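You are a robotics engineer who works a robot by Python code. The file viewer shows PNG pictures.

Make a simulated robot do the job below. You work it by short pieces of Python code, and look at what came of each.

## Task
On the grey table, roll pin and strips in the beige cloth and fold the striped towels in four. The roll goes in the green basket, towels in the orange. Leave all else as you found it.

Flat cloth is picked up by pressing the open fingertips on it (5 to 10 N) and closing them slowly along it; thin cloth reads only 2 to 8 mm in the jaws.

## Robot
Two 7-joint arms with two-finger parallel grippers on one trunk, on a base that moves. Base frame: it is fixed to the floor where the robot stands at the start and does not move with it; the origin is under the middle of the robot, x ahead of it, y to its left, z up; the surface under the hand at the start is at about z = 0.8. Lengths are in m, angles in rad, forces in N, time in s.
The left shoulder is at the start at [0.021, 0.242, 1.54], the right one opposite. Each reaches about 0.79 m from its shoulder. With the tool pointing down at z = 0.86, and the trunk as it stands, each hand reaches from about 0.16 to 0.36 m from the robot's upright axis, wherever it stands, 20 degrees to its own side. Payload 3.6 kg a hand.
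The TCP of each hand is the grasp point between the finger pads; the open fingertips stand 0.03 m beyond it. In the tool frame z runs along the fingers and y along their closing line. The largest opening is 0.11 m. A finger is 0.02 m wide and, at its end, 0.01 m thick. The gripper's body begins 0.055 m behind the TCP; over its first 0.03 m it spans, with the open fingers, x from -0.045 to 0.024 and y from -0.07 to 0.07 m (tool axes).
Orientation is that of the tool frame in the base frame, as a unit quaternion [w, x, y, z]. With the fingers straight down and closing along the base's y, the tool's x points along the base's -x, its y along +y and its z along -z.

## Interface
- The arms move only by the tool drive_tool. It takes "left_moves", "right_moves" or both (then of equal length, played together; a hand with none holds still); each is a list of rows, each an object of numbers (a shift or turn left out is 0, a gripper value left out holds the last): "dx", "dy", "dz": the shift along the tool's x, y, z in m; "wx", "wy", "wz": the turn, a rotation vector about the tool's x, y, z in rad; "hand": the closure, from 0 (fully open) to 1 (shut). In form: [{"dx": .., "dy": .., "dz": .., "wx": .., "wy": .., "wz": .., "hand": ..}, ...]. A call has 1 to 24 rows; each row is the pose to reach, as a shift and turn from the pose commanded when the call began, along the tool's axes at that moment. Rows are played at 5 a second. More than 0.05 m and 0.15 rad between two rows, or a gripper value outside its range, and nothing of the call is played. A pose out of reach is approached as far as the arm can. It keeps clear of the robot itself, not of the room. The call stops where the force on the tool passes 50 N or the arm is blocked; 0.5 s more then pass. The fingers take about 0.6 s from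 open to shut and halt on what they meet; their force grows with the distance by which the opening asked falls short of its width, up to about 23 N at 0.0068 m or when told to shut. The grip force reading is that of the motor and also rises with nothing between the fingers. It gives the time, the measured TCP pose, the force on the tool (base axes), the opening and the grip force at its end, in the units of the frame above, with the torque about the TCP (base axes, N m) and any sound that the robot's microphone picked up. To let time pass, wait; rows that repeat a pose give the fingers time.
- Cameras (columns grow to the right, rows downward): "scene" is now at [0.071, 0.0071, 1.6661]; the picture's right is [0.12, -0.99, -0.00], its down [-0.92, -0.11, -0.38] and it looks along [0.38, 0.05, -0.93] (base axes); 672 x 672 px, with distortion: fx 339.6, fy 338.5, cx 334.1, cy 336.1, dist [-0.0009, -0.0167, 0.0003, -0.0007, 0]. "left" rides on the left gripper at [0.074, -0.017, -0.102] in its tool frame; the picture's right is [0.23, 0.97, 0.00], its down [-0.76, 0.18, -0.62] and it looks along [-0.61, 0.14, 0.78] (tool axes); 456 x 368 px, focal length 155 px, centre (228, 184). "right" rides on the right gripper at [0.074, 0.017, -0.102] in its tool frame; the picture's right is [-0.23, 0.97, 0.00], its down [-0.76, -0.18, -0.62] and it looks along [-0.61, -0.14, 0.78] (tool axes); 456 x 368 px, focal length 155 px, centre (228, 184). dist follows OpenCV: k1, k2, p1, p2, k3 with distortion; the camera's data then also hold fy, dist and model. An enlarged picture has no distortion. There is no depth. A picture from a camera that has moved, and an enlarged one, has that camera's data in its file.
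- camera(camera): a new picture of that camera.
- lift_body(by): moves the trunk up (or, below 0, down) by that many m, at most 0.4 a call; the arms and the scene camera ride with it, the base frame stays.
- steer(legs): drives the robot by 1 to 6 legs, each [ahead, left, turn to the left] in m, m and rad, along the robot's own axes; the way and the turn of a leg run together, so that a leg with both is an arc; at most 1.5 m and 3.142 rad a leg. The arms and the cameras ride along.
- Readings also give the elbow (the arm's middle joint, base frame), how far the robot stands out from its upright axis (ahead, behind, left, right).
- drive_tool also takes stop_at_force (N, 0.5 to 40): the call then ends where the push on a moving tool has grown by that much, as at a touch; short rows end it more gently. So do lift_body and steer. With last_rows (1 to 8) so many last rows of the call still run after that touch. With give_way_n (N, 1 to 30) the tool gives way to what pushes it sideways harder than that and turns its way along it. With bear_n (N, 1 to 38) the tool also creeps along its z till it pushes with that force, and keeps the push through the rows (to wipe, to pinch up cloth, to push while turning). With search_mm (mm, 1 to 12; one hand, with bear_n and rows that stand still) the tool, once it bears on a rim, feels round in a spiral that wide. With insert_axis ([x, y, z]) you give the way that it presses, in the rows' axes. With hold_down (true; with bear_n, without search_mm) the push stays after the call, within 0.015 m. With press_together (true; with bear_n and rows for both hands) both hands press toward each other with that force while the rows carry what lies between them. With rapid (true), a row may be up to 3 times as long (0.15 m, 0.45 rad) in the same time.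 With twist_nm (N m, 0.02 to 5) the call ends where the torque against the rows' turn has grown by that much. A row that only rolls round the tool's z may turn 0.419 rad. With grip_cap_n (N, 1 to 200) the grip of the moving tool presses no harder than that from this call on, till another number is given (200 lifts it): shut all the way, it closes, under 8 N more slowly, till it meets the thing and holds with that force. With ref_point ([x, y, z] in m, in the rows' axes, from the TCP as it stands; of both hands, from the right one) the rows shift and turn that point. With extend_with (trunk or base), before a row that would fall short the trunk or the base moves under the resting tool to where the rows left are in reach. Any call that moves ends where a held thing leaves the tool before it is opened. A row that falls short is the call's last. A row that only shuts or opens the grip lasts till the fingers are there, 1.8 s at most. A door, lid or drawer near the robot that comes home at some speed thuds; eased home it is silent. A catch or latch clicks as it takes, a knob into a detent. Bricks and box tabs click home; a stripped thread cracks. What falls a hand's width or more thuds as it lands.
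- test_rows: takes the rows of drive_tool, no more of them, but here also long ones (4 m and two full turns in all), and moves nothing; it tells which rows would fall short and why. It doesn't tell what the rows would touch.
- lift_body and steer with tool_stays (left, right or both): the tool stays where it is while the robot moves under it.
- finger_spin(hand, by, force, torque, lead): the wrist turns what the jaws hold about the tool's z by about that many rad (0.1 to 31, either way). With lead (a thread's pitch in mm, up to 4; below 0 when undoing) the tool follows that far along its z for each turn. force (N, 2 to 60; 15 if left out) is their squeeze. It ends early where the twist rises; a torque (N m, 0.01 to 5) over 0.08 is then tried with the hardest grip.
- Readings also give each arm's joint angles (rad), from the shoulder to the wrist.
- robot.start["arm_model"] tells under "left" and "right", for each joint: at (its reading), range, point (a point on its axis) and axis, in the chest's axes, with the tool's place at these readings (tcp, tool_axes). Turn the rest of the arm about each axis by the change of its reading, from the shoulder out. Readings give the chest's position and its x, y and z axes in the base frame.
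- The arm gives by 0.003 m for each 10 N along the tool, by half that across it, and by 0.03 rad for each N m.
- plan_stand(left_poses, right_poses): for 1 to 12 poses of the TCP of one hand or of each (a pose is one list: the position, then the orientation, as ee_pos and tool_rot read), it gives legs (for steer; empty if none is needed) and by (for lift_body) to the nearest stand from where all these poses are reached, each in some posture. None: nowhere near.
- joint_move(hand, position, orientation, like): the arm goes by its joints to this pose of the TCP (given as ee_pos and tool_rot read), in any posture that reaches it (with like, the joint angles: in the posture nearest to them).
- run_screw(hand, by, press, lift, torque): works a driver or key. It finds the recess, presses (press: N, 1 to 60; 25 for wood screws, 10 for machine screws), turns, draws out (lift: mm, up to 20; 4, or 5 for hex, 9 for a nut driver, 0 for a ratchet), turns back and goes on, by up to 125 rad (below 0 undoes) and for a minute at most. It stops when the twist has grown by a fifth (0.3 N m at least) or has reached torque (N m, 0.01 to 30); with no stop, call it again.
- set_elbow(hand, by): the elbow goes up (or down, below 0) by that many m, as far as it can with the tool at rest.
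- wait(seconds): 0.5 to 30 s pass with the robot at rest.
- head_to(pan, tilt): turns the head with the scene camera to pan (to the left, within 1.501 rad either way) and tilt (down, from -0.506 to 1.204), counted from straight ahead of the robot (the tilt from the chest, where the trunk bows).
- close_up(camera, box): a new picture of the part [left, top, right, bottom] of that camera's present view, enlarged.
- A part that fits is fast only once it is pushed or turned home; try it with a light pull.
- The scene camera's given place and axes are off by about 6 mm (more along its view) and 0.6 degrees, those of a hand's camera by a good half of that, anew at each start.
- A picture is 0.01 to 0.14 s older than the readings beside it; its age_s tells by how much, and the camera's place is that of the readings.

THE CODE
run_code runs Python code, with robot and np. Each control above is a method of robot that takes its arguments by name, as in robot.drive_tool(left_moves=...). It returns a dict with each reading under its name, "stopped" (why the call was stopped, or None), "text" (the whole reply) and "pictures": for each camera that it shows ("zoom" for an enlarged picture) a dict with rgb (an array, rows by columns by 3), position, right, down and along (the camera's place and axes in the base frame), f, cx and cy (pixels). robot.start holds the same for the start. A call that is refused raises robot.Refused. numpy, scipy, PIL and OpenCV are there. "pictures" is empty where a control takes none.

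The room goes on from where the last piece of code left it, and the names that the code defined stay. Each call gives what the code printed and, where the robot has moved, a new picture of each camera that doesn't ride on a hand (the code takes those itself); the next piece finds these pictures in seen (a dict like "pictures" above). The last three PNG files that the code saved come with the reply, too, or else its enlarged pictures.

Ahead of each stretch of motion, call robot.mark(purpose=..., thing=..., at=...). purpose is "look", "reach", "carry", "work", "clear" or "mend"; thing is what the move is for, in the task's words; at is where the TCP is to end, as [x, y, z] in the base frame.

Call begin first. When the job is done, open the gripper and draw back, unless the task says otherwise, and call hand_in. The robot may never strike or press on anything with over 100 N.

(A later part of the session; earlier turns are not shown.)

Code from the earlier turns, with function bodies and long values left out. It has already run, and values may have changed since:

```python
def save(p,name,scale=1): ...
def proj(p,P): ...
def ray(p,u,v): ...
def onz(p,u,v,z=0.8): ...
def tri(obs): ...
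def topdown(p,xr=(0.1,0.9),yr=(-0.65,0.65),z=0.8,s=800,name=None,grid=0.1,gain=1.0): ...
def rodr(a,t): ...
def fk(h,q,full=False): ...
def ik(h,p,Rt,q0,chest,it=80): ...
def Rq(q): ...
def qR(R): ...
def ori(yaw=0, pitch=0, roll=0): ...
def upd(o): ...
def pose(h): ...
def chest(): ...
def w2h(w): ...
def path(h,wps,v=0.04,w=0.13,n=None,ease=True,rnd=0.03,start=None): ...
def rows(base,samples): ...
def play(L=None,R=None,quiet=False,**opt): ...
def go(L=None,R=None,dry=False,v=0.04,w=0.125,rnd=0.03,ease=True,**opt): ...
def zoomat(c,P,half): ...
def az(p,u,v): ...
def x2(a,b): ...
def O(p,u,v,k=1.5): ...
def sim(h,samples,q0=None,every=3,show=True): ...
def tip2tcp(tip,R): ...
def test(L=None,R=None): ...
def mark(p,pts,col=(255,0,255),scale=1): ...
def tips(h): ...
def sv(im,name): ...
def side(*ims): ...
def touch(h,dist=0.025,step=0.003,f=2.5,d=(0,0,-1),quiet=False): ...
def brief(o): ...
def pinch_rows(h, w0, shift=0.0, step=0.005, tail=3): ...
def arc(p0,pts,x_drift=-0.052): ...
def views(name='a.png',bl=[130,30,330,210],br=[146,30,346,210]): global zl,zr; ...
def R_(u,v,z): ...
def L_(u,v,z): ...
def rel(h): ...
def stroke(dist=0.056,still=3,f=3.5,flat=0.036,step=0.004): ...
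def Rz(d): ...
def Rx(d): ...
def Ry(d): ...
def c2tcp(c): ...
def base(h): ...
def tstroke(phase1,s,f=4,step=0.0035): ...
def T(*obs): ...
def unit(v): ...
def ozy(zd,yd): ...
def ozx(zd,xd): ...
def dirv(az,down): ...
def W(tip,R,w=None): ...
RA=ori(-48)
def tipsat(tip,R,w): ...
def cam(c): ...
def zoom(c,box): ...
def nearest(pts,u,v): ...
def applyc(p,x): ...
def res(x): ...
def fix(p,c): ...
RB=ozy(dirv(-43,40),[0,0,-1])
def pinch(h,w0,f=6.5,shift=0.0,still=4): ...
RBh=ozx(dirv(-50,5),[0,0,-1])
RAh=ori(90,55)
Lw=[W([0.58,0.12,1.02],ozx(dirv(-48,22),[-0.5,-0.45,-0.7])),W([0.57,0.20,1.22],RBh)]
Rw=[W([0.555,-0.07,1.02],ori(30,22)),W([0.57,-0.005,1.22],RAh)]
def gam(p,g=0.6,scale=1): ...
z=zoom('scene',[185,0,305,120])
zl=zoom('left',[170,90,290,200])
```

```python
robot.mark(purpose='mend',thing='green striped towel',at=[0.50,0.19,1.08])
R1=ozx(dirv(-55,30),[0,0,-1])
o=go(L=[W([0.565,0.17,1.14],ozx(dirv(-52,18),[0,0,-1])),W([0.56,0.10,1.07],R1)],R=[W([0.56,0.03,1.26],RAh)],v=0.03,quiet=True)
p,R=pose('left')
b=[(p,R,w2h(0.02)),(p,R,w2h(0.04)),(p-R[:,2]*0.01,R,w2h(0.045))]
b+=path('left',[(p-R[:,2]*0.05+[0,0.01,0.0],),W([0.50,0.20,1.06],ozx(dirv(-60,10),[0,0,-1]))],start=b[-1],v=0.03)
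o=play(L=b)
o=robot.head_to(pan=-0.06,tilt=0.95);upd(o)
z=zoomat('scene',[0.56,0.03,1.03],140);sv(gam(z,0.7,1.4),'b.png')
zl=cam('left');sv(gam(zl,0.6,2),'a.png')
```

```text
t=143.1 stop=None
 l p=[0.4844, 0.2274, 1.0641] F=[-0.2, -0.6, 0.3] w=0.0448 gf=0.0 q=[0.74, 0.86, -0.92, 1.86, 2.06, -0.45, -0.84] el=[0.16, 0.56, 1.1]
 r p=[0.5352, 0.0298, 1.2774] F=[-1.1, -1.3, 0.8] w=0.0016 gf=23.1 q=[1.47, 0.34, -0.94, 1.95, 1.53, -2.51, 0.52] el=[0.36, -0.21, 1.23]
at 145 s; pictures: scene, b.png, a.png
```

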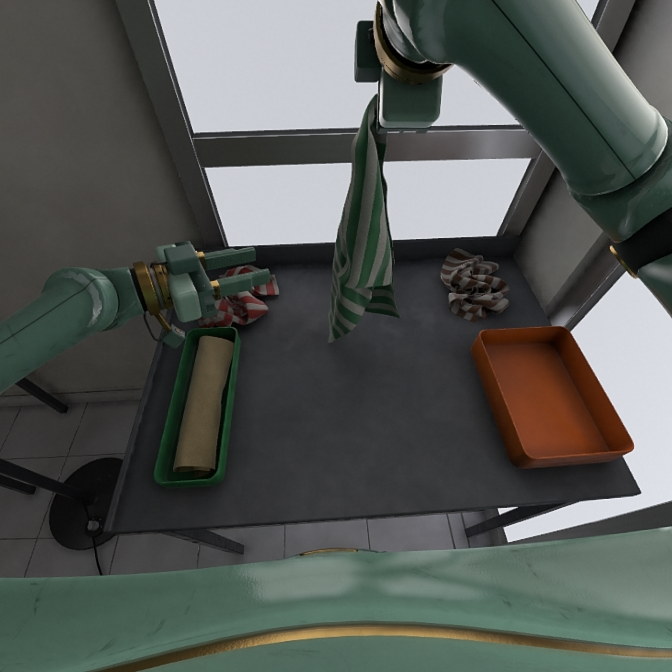

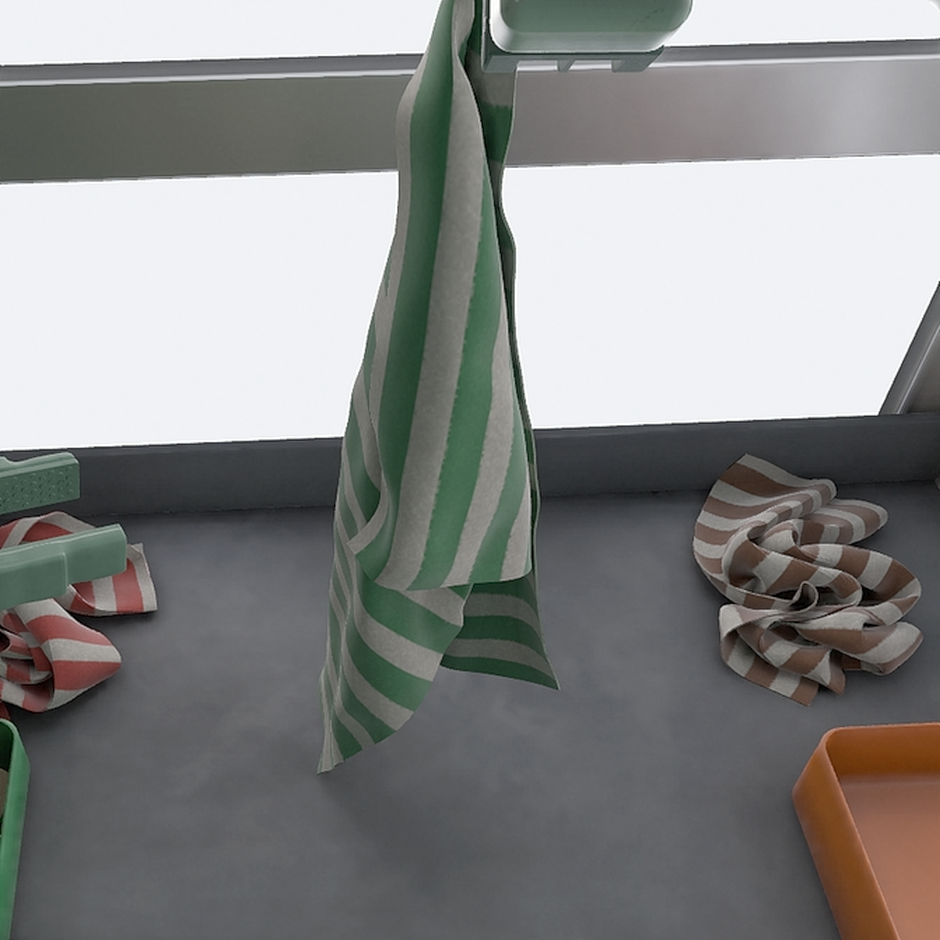

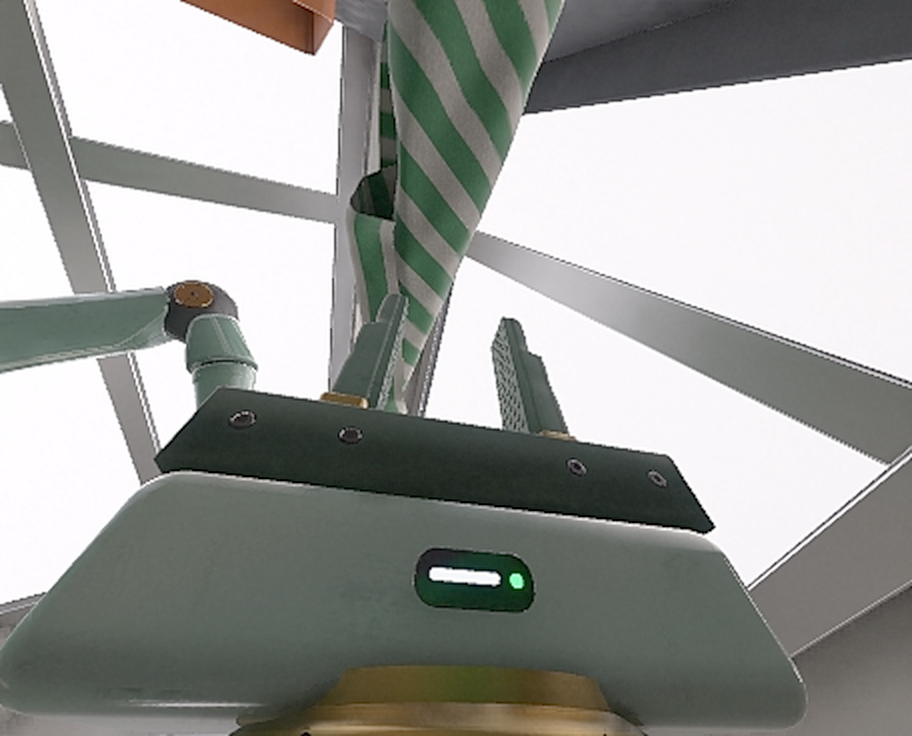

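```python
zA=z
z=zoom('scene',[315,235,410,350]);sv(gam(z,0.7,1.4),'b.png')
zl=zoom('left',[150,40,270,150]);sv(gam(zl,0.6,2),'a.png')
zr=cam('right');sv(gam(zr,0.6,1.5),'c.png')
```

```text
at 145 s; pictures: b.png, a.png, c.png
```

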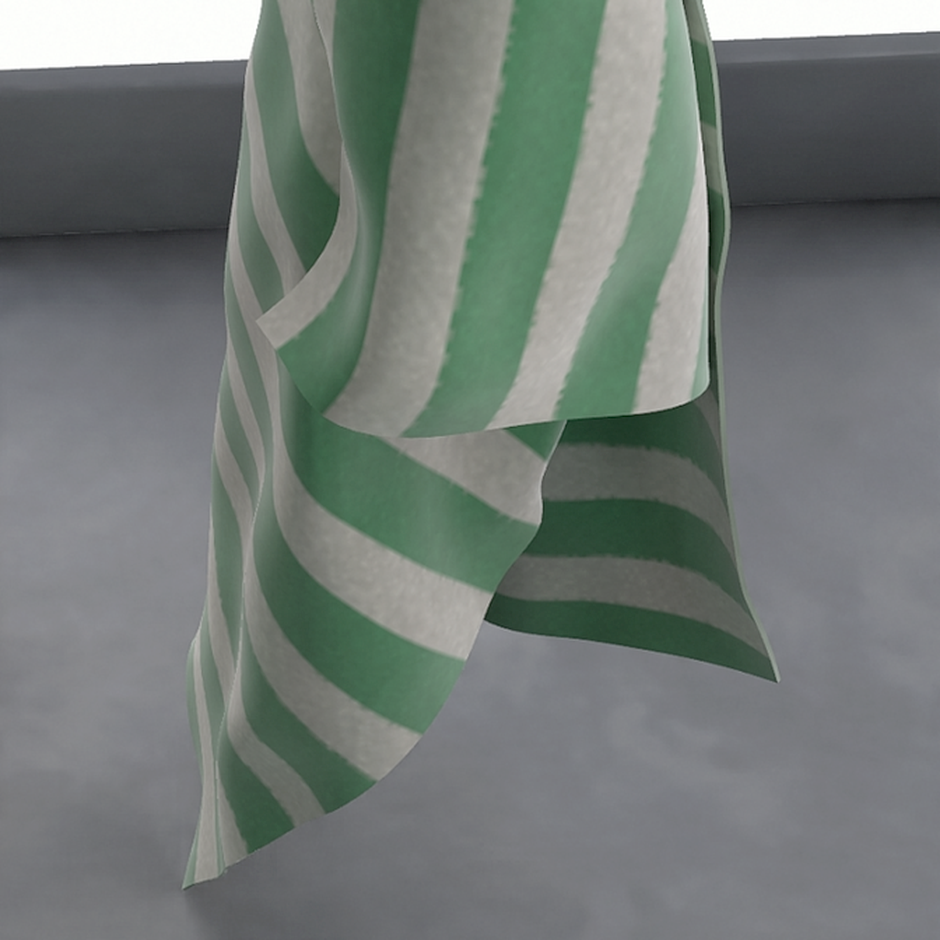

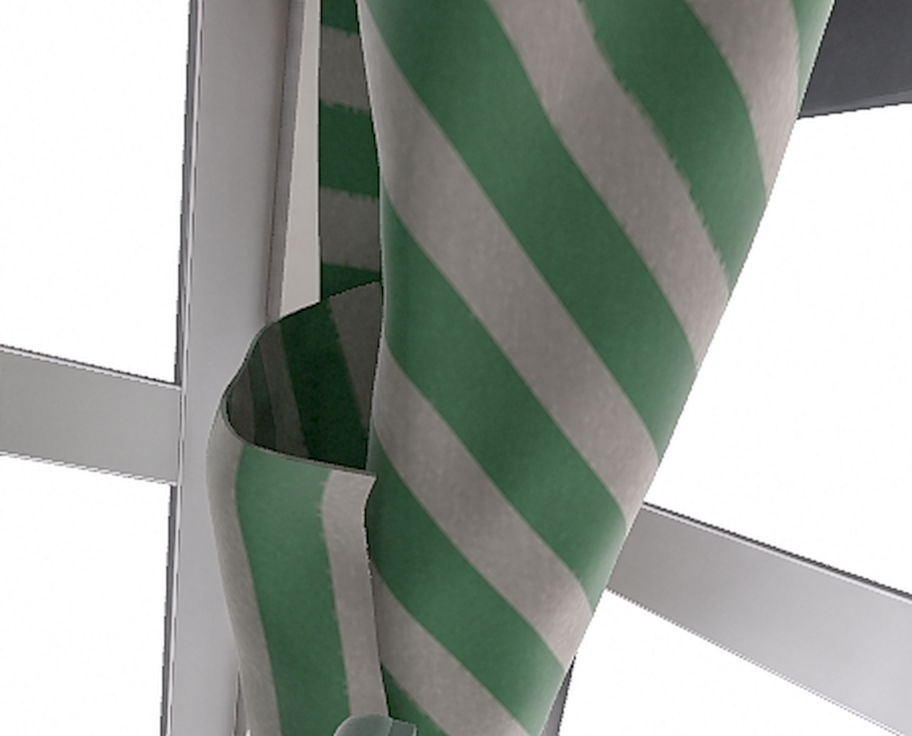

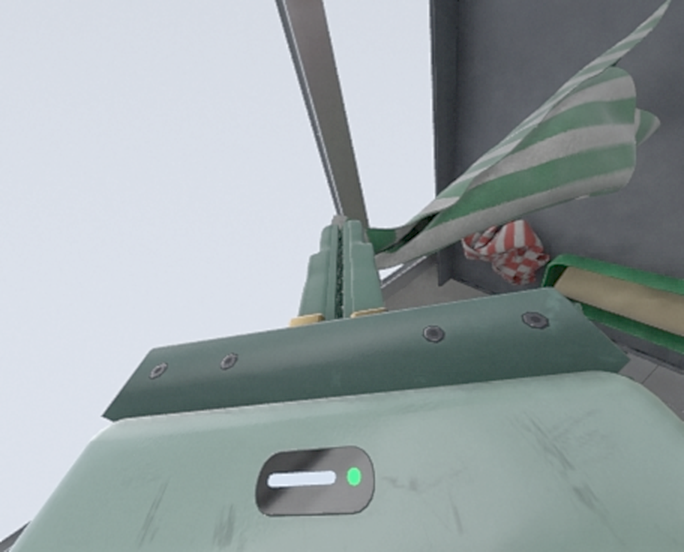

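```python
B=T((z,256,320,1.4),(zl,376,478,2))
b1=T((z,275,348,1.4),(zl,331,470,2))
b2=T((z,323,415,1.4),(zl,245,445,2))
D=T((z,778,682,1.4),(zr,670,1,1.5))
C=onz(z,183/1.4,888/1.4,0.82);print('C',C)
pr,Rr=pose('right');At=pr+0.03*Rr[:,2];print(At,np.linalg.norm(B-At),np.linalg.norm(D-At),np.linalg.norm(C-At))
```

```text
[0.5113 0.0907 1.0296] [0.0007 0.0007]
[0.5028 0.087  1.0302] [0.0005 0.0005]
[0.4869 0.078  1.0291] [0.001 0.001]
[ 0.5261 -0.0351  0.8992] [0.0008 0.0008]
C [0.5203 0.1064 0.82  ]
[0.5598 0.0297 1.2601] 0.24335367245866563 0.3682020619078493 0.4484892986190383
at 145 s; pictures: none, as the robot has not moved
```

```python
RA2=ori(0,50,12)
Rw=[W([0.56,0.0,1.262],RA2)]
Lw=[W([0.44,0.20,0.96],ozx(dirv(-45,25),[0,0,-1]),0.05)]
a=path('right',Rw);sim('right',a,every=4)
t=go(L=Lw,R=Rw,dry=True)
if 'every row' in t:
    robot.mark(purpose='reach',thing='green striped towel',at=Lw[-1][0].tolist())
    o=go(L=Lw,R=Rw)
    z=zoomat('scene',[0.55,0.03,1.0],110);sv(gam(z,0.7,1.4),'b.png')
    zl=cam('left');sv(gam(zl,0.6,2),'a.png')
```

```text
r 0 [0.535 0.028 1.278] el [ 0.36 -0.21  1.23] q [ 1.46  0.35 -0.93  1.94  1.54 -2.51  0.58] err 0.0001
r 4 [0.536 0.018 1.278] el [ 0.36 -0.22  1.22] q [ 1.45  0.37 -0.88  1.94  1.59 -2.48  1.  ] err 0.0002
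r 8 [0.536 0.008 1.279] el [ 0.36 -0.23  1.22] q [ 1.42  0.41 -0.82  1.95  1.6  -2.41  1.4 ] err 0.0002
r 12 [ 0.537 -0.003  1.28 ] el [ 0.35 -0.24  1.21] q [ 1.37  0.44 -0.75  1.98  1.57 -2.33  1.78] err 0.0002
r 14 [ 0.537 -0.005  1.281] el [ 0.35 -0.25  1.2 ] q [ 1.36  0.45 -0.73  1.99  1.56 -2.3   1.88] err 0.0000
16 rows
TEST: every row is in reach
t=148.3 stop=None
 l p=[0.4206, 0.2199, 0.9722] F=[-0.2, -0.2, -0.1] w=0.0508 gf=0.0 q=[0.39, 0.82, -0.84, 2.11, 0.73, -0.59, 0.36] el=[0.1, 0.55, 1.05]
 r p=[0.5372, -0.005, 1.2809] F=[-1.4, -1.6, 1.2] w=0.0016 gf=23.4 q=[1.36, 0.46, -0.74, 1.99, 1.56, -2.3, 1.88] el=[0.35, -0.25, 1.2]
at 149 s; pictures: scene, b.png, a.png
```

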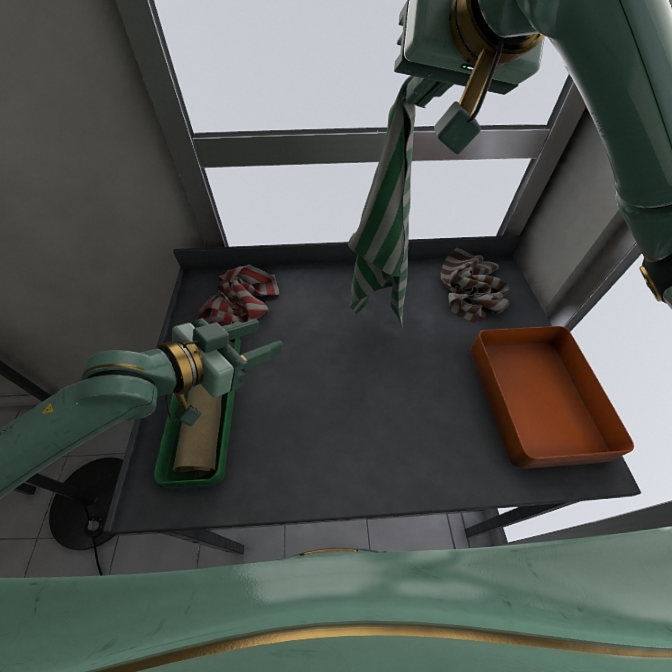

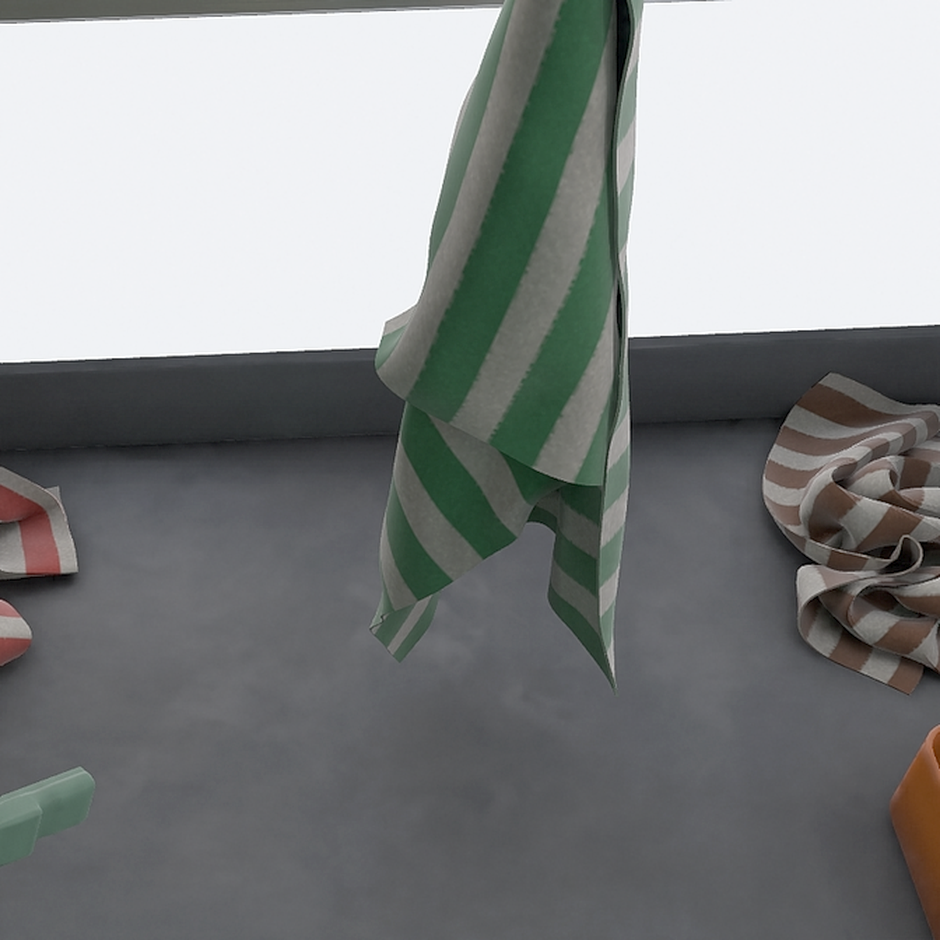

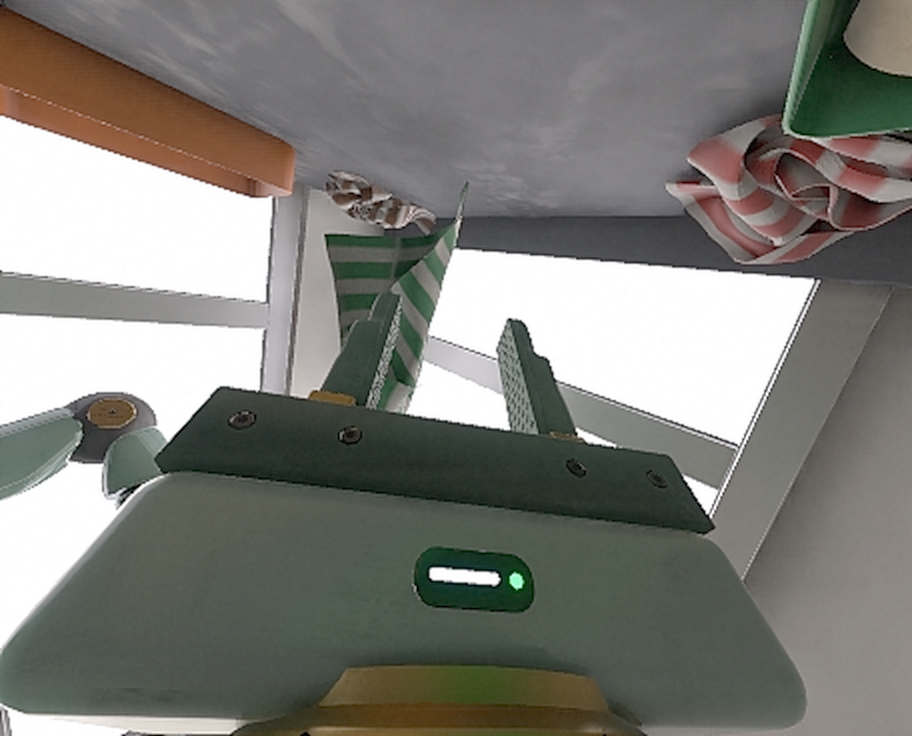

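```python
zA=z
zl=zoom('left',[150,80,260,210]);sv(gam(zl,0.6,2),'a.png')
zr=cam('right');sv(gam(zr,0.6,2),'c.png')
z=zoom('scene',[335,215,425,335]);sv(gam(z,0.7,1.4),'b.png')
```

```text
at 152 s; pictures: a.png, c.png, b.png
```

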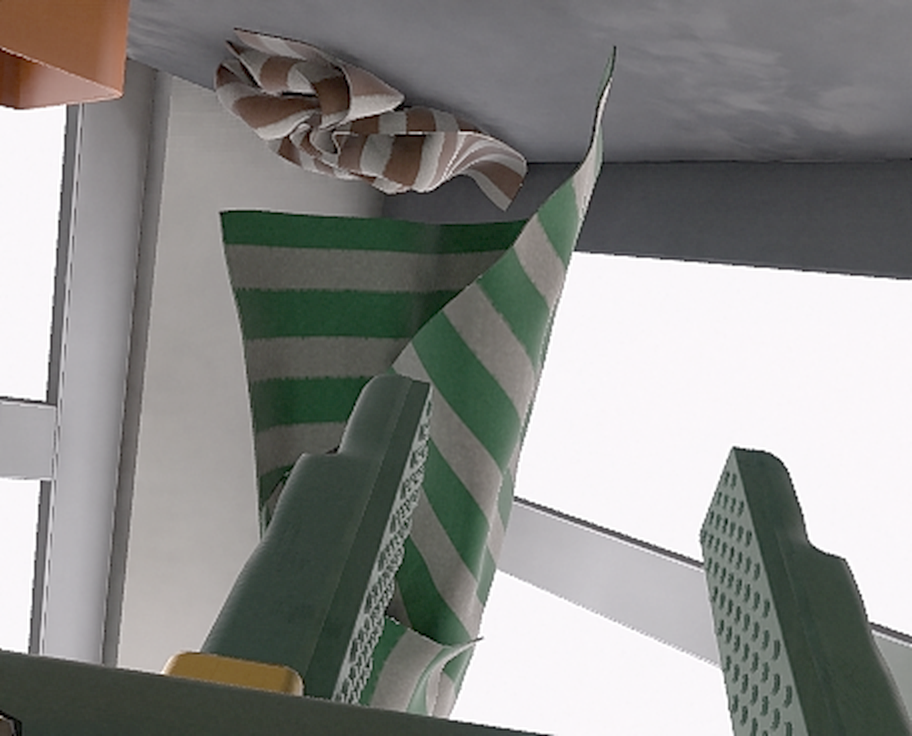

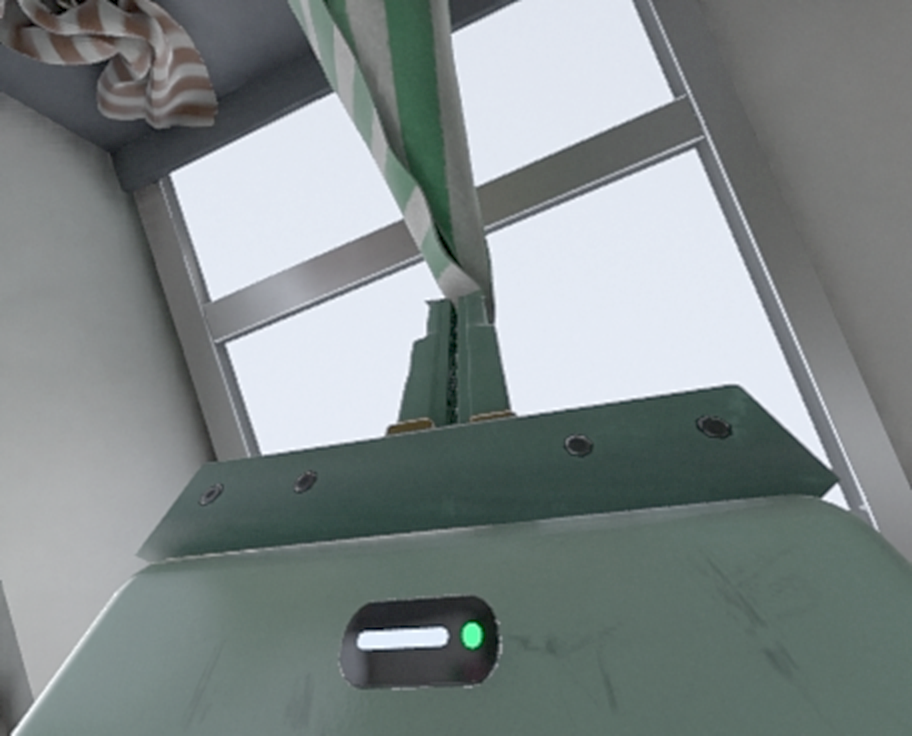

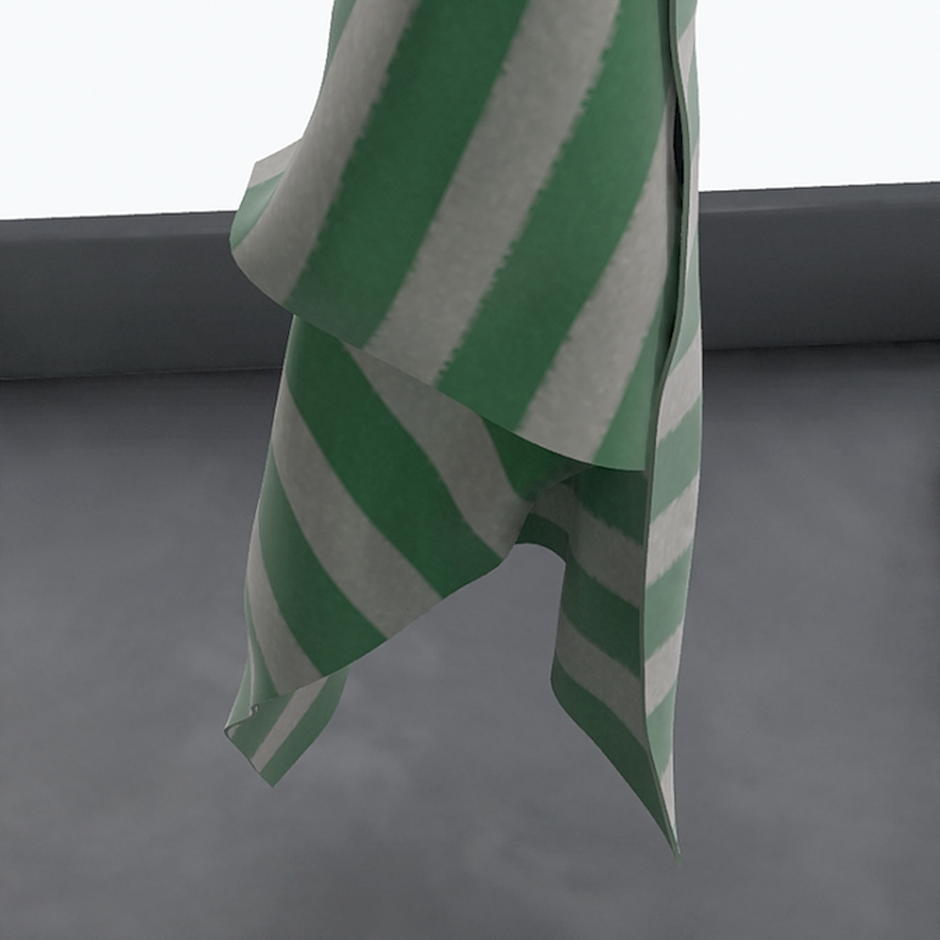

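```python
D=T((z,680,860,1.4),(zl,221,211,2))
d1=T((z,655,770,1.4),(zl,224,243,2))
d2=T((z,644,665,1.4),(zl,243,337,2))
d3=T((z,552,695,1.4),(zl,425,226,2))
B=T((z,255,162,1.4),(zl,484,639,2))
C=T((z,274,787,1.4),(zl,615,45,2))
```

```text
[ 0.5008 -0.0416  0.9133] [0.0004 0.0004]
[ 0.5075 -0.0365  0.9282] [0.0068 0.0068]
[ 0.5137 -0.0289  0.9599] [0.0052 0.0052]
[ 0.5729 -0.0184  0.8951] [0.0046 0.0046]
[0.5745 0.064  1.0543] [0.0005 0.0005]
[0.599  0.0467 0.8205] [0.0016 0.0016]
at 152 s; pictures: none, as the robot has not moved
```

```python
RDg=ozx(dirv(-12,22),[0,0,-1]);PD=np.array([0.524,-0.034,0.925])
Lw=[W([0.43,0.02,0.965],ozx(dirv(-22,24),[0,0,-1])),W(PD-RDg[:,2]*0.06,RDg,0.045),W(PD,RDg)]
sim('left',path('left',Lw),every=4)
t=go(L=Lw,dry=True)
if 'every row' in t:
    robot.mark(purpose='reach',thing='green striped towel',at=Lw[-1][0].tolist())
    o=go(L=Lw,v=0.03,rnd=0.015)
    zl=zoom('left',[150,70,290,200]);sv(gam(zl,0.6,1.5),'a.png')
    z=zoomat('scene',[0.53,-0.02,0.93],60);sv(gam(z,0.7,1),'b.png')
```

```text
l 0 [0.419 0.197 0.973] el [0.1  0.53 1.03] q [ 0.34  0.7  -0.8   2.13  0.62 -0.71  0.44] err 0.0001
l 4 [0.407 0.059 0.976] el [0.06 0.33 0.96] q [ 0.13  0.04 -0.84  2.02 -0.04 -1.1   0.7 ] err 0.0000
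l 8 [ 0.481 -0.025  0.943] el [0.1  0.21 0.99] q [ 0.26 -0.35 -0.8   1.39 -0.63 -0.92  1.05] err 0.0000
l 9 [ 0.497 -0.028  0.936] el [0.12 0.21 0.99] q [ 0.31 -0.37 -0.78  1.3  -0.65 -0.88  1.09] err 0.0000
10 rows
TEST: every row is in reach
t=156.7 stop=None
 l p=[0.4977, -0.0283, 0.9348] F=[0.1, -0.3, 0.0] w=0.0467 gf=0.0 q=[0.55, -0.2, -1.12, 1.3, -0.37, -1.15, 1.46] el=[0.18, 0.26, 1.0]
 r p=[0.5374, -0.0057, 1.2804] F=[-1.2, -1.5, 0.6] w=0.0016 gf=23.3 q=[1.36, 0.46, -0.74, 1.99, 1.56, -2.3, 1.88] el=[0.35, -0.25, 1.2]
at 157 s; pictures: scene, a.png, b.png
```

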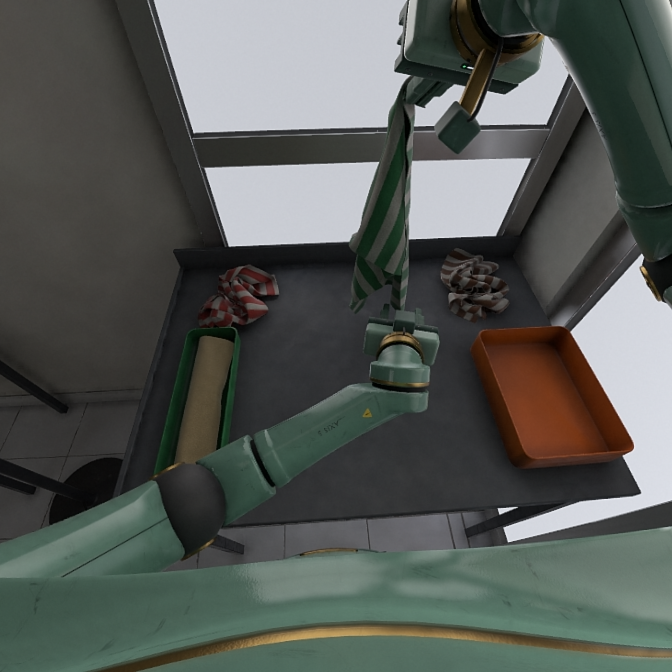

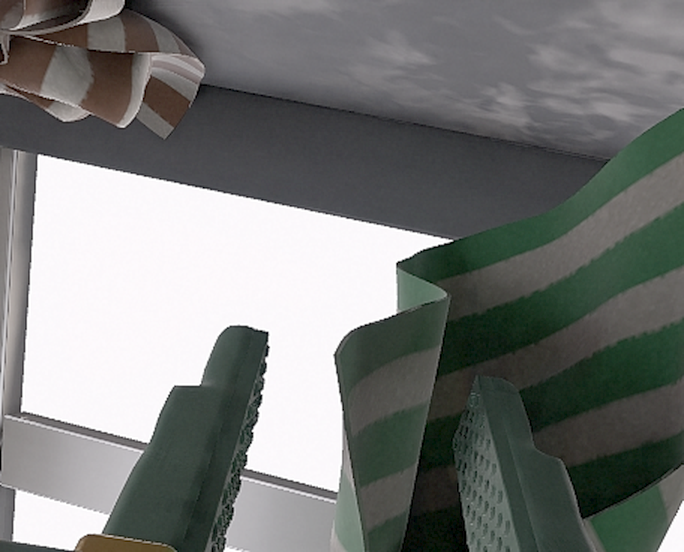

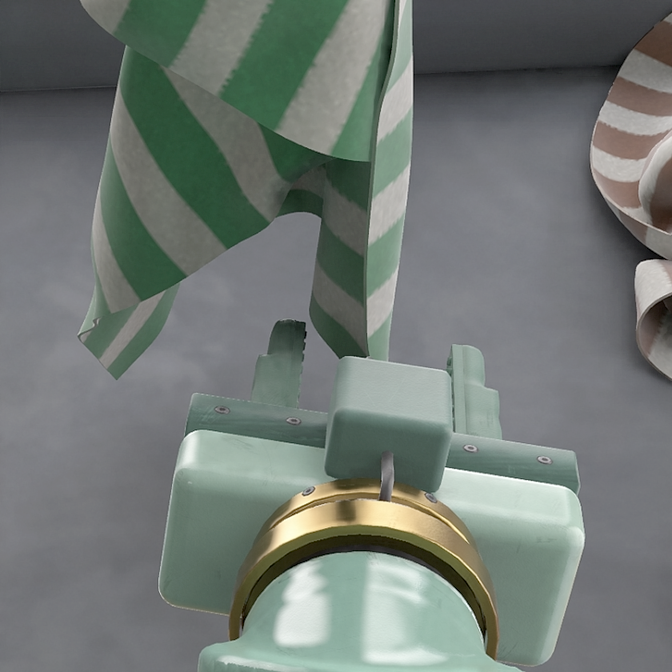

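```python
print(proj(zl,D)*1.5)
D2=T((zl,335,355,1.5),(zA,615,691,1.4))
p,R=pose('left');print('in tool',R.T@(D2-p))
```

```text
[321.9033 338.8559]
[ 0.5038 -0.0392  0.9161] [0.0001 0.0001]
in tool [ 0.0142 -0.0095  0.0146]
at 157 s; pictures: none, as the robot has not moved
```

```python
p=p+R[:,2]*0.007+R[:,1]*-0.003+R[:,0]*0.002
o=play(L=[(p,R,w2h(0.036)),(p,R,w2h(0.018)),(p,R,1.0),(p,R,1.0)],grip_cap_n=200)
RLh=ori(-87,35);RRh=ori(3,25,15)
Lw=[W([0.51,0.08,0.97],ozx(dirv(-15,40),[-0.3,0.6,-0.7])),W([0.48,0.235,1.10],RLh)]
Rw=[W([0.52,-0.06,1.20],ori(2,42,14)),W([0.50,-0.10,1.10],RRh)]
sim('left',path('left',Lw),every=4);sim('right',path('right',Rw),every=3)
t=go(L=Lw,R=Rw,dry=True)
```

```text
t=157.8 stop=None
 l p=[0.5027, -0.0327, 0.9307] F=[0.4, -0.7, -0.2] w=0.0019 gf=22.9 q=[0.56, -0.22, -1.12, 1.25, -0.39, -1.13, 1.47] el=[0.18, 0.25, 1.01]
 r p=[0.5374, -0.0057, 1.2805] F=[-1.3, -1.3, 0.4] w=0.0016 gf=23.0 q=[1.36, 0.46, -0.74, 1.99, 1.56, -2.3, 1.88] el=[0.35, -0.25, 1.2]
l 0 [ 0.501 -0.02   0.937] el [0.18 0.27 1.  ] q [ 0.57 -0.17 -1.11  1.33 -0.29 -1.16  1.35] err 0.0000
l 4 [0.491 0.064 0.978] el [0.2  0.34 1.01] q [ 0.64  0.07 -1.02  1.75  0.32 -1.52  0.8 ] err 0.0000
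l 8 [0.477 0.148 1.046] el [0.23 0.39 1.03] q [ 0.75  0.2  -0.86  2.01  0.9  -2.05  0.5 ] err 0.0000
l 12 [0.464 0.226 1.116] el [0.26 0.43 1.08] q [ 0.94  0.32 -0.74  2.12  1.59 -2.66  0.52] err 0.0000
l 13 [0.463 0.235 1.125] el [0.27 0.44 1.1 ] q [ 0.98  0.35 -0.75  2.13  1.69 -2.7   0.54] err 0.0000
r 0 [ 0.526 -0.025  1.262] el [ 0.34 -0.27  1.19] q [ 1.31  0.53 -0.71  2.06  1.61 -2.28  1.88] err 0.0000
r 3 [ 0.495 -0.084  1.18 ] el [ 0.28 -0.33  1.15] q [ 1.07  0.74 -0.59  2.15  1.76 -2.18  1.74] err 0.0000
r 5 [ 0.487 -0.108  1.126] el [ 0.26 -0.35  1.13] q [ 0.94  0.8  -0.56  2.09  1.82 -2.12  1.62] err 0.0000
14 rows
TEST: every row is in reach
at 158 s; pictures: scene
```

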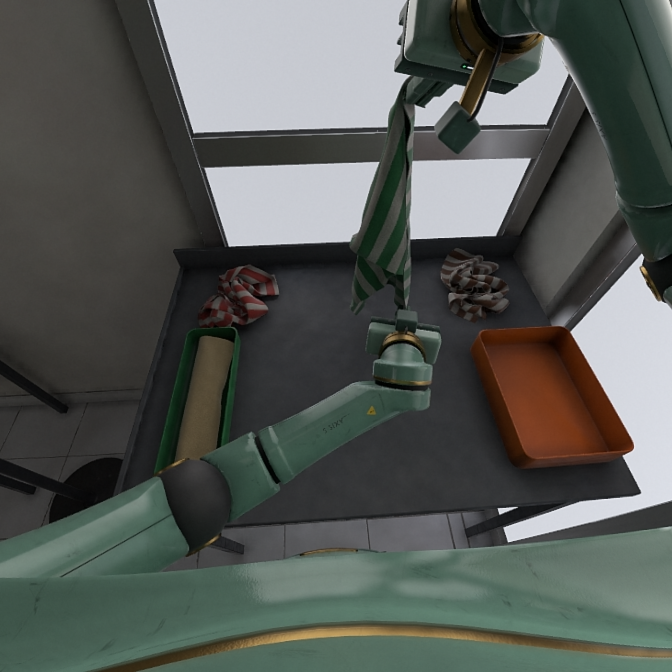

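```python
def gap(Lw,Rw,v=0.04):
    n=max(len(path('left',Lw,v)),len(path('right',Rw,v)));a=path('left',Lw,v,n=n);b=path('right',Rw,v,n=n)
    return np.round([np.linalg.norm((p+0.03*R[:,2])-(q+0.03*Q[:,2])) for (p,R,_),(q,Q,_) in zip(a,b)],3)
RRh=ori(3,30,0);RLh=ori(-87,42)
Lw=[W([0.51,0.08,0.98],ozx(dirv(-15,35),[-0.3,0.6,-0.7])),W([0.48,0.235,1.11],RLh)]
Rw=[W([0.52,-0.05,1.20],ori(2,42,6)),W([0.50,-0.10,1.11],RRh)]
g=gap(Lw,Rw,0.03);print(g)
if g.max()<0.35:
    robot.mark(purpose='work',thing='green striped towel',at=Lw[-1][0].tolist())
    o=go(L=Lw,R=Rw,v=0.03)
    z=zoomat('scene',[0.5,0.07,0.98],190);sv(gam(z,0.7,1.4),'b.png')
    sv(side(gam(cam('left'),0.6,1.4),gam(cam('right'),0.6,1.4)),'a.png')
```

```text
[0.331 0.31  0.29  0.274 0.262 0.254 0.248 0.247 0.253 0.265 0.283 0.305
 0.323 0.336]
t=161.5 stop=None
 l p=[0.4612, 0.2364, 1.1315] F=[0.0, -0.5, -0.6] w=0.0019 gf=23.2 q=[1.0, 0.43, -0.83, 2.2, 1.49, -2.52, 0.46] el=[0.26, 0.46, 1.1]
 r p=[0.4847, -0.1001, 1.1363] F=[-0.8, -1.0, 0.3] w=0.0016 gf=23.0 q=[1.15, 0.78, -0.83, 2.15, 1.82, -2.37, 1.92] el=[0.29, -0.34, 1.17]
at 163 s; pictures: scene, b.png, a.png
```

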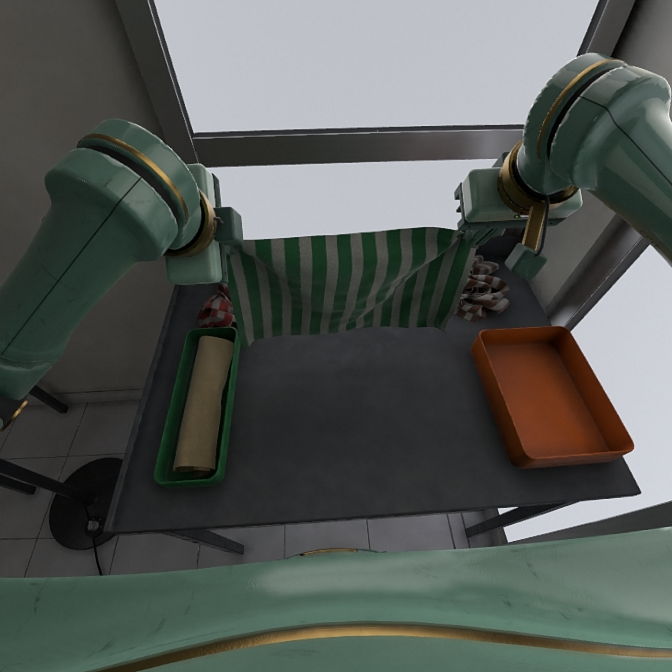

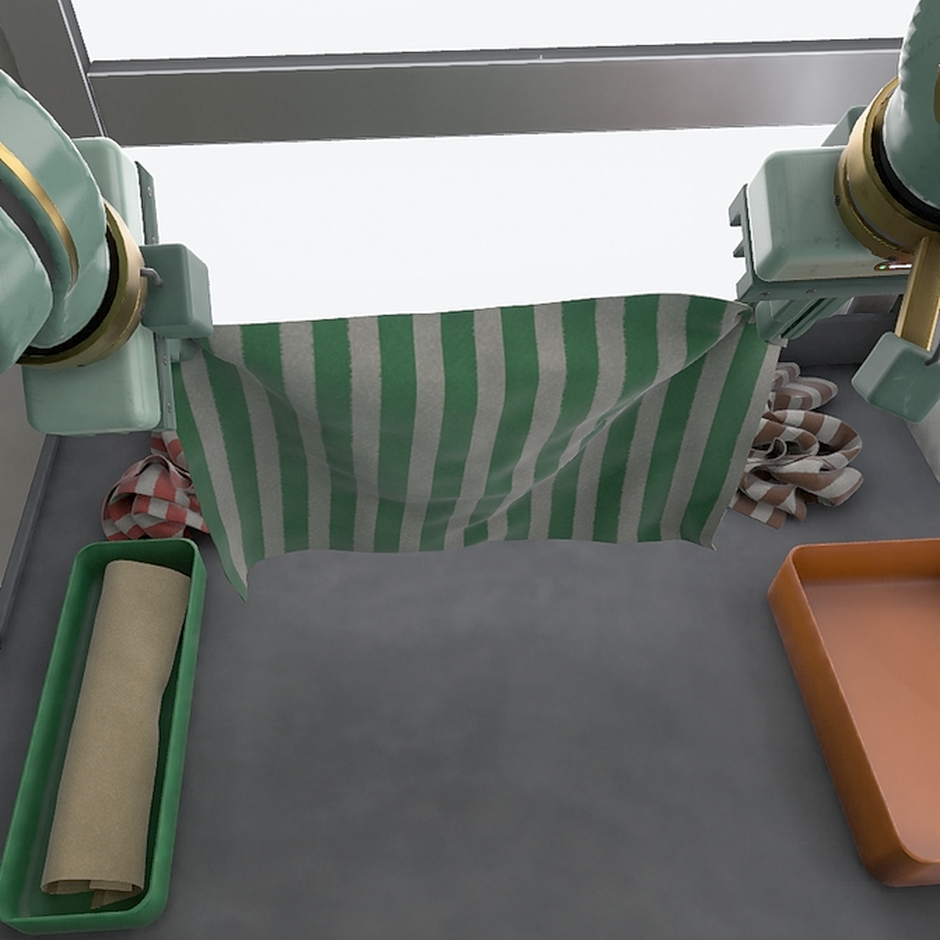

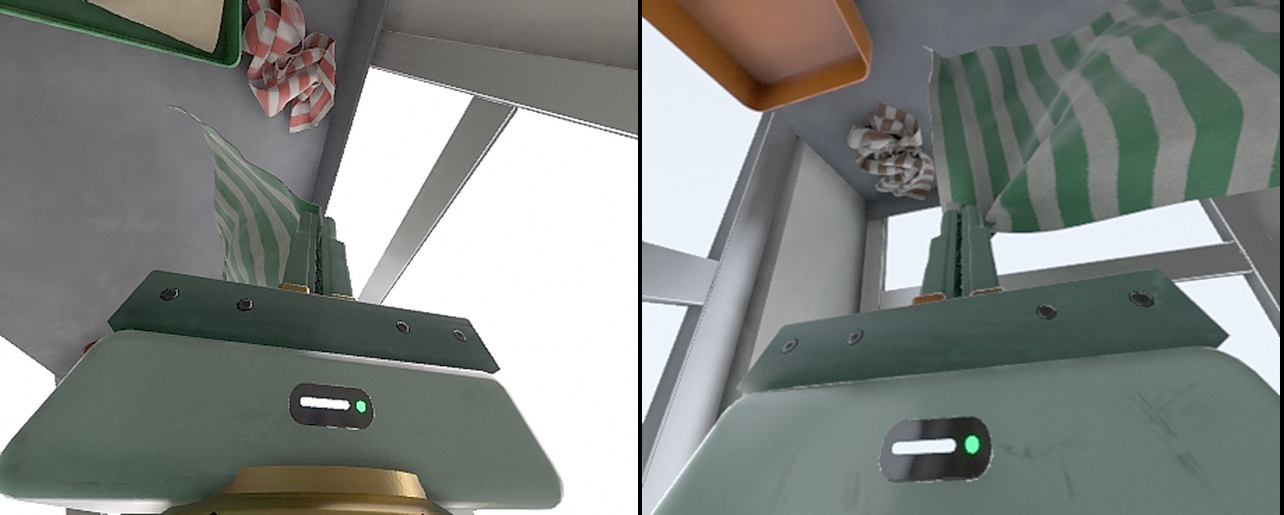

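```python
cl=cam('left');cr=cam('right')
C=T((z,246,602,1.4),(cl,167,106,1.4))
B=T((z,716,549,1.4),(cr,924-642,47,1.4))
print(np.linalg.norm(B-C))
def tip(h): p,R=pose(h);return p+0.03*R[:,2]
print(tip('left'),tip('right'))
e1=T((z,626,297,1.4),(cr,1097-642,224,1.4))
e2=T((z,560,303,1.4),(cr,1195-642,202,1.4))
```

```text
[0.4607 0.2406 0.8678] [0.0045 0.0045]
[ 0.4907 -0.1199  0.9071] [0.0004 0.0004]
0.3639064439942532
[0.4812 0.2364 1.1091] [ 0.4996 -0.1002  1.1103]
[ 0.5064 -0.0122  1.1228] [0.0022 0.0022]
[0.4871 0.0277 1.13  ] [0.0001 0.0001]
at 165 s; pictures: none, as the robot has not moved
```

```python
yl,yr=0.216,-0.131
Lw=[W([0.41,yl,1.07],ori(-87,35)),W([0.44,yl,1.015],ori(-87,35)),W([0.53,yl+0.003,0.955],ori(-87,35)),W([0.585,yl+0.005,0.925],ori(-87,35))]
Rw=[W([0.425,yr,1.07],ori(3,25)),W([0.455,yr,1.015],ori(3,25)),W([0.545,yr+0.003,0.955],ori(3,22)),W([0.60,yr+0.005,0.925],ori(3,22))]
print(gap(Lw,Rw,0.022));sim('right',path('right',Rw),every=2)
t=go(L=Lw,R=Rw,dry=True)
```

```text
[0.338 0.34  0.342 0.345 0.346 0.347 0.347 0.347 0.347 0.347 0.347 0.347
 0.347 0.347 0.347 0.347 0.347]
r 0 [ 0.465 -0.108  1.126] el [ 0.28 -0.35  1.17] q [ 1.11  0.83 -0.83  2.22  1.84 -2.36  1.94] err 0.0000
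r 2 [ 0.423 -0.129  1.089] el [ 0.24 -0.38  1.15] q [ 0.96  0.95 -0.79  2.35  1.81 -2.28  1.93] err 0.0000
r 4 [ 0.456 -0.131  1.035] el [ 0.23 -0.36  1.11] q [ 0.78  0.86 -0.73  2.2   1.54 -2.15  1.69] err 0.0000
r 6 [ 0.515 -0.129  0.995] el [ 0.25 -0.33  1.09] q [ 0.78  0.71 -0.72  1.9   1.38 -2.02  1.43] err 0.0000
r 8 [ 0.573 -0.127  0.961] el [ 0.27 -0.29  1.08] q [ 0.83  0.58 -0.72  1.59  1.23 -1.85  1.19] err 0.0000
r 9 [ 0.589 -0.126  0.953] el [ 0.28 -0.28  1.08] q [ 0.85  0.54 -0.73  1.49  1.2  -1.8   1.13] err 0.0000
10 rows
TEST: every row is in reach
at 165 s; pictures: scene
```

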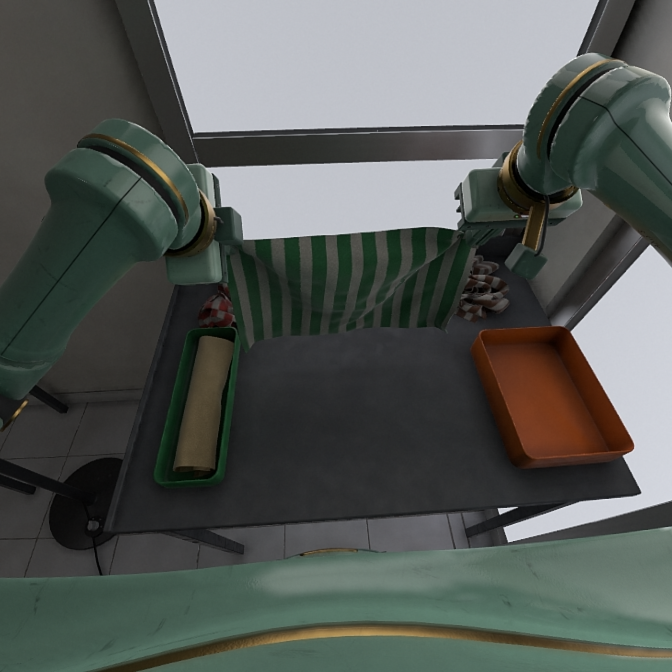

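```python
Lw=[W([0.425,yl,1.07],ori(-87,35)),W([0.45,yl,1.015],ori(-87,35)),W([0.535,yl+0.003,0.955],ori(-87,35)),W([0.585,yl+0.005,0.925],ori(-87,35))]
Rw=[W([0.44,yr,1.07],ori(3,22,-12)),W([0.465,yr,1.015],ori(3,22,-12)),W([0.55,yr+0.003,0.955],ori(3,22,-5)),W([0.60,yr+0.005,0.925],ori(3,22,0))]
print(gap(Lw,Rw,0.022));q,ey=sim('right',path('right',Rw),show=False);print(ey[:,1].min())
robot.mark(purpose='work',thing='green striped towel',at=Rw[-1][0].tolist())
o=go(L=Lw,R=Rw,v=0.022)
z=zoomat('scene',[0.52,0.05,0.85],150);sv(gam(z,0.7,1.4),'b.png')
sv(side(gam(cam('left'),0.6,1.4),gam(cam('right'),0.6,1.4)),'a.png')
```

```text
[0.339 0.341 0.344 0.346 0.347 0.347 0.348 0.347 0.347 0.347 0.347 0.347
 0.347 0.347 0.347 0.347]
-0.35103970024363174
t=168.6 stop=None
 l p=[0.568, 0.2198, 0.9494] F=[0.1, -0.6, -0.2] w=0.0019 gf=22.9 q=[0.94, 0.34, -1.06, 1.52, 0.88, -1.58, -0.15] el=[0.26, 0.43, 1.08]
 r p=[0.5891, -0.1253, 0.9537] F=[-0.9, -0.4, 0.1] w=0.0016 gf=23.9 q=[0.92, 0.6, -0.84, 1.5, 1.24, -1.73, 1.16] el=[0.28, -0.29, 1.1]
at 169 s; pictures: scene, b.png, a.png
```

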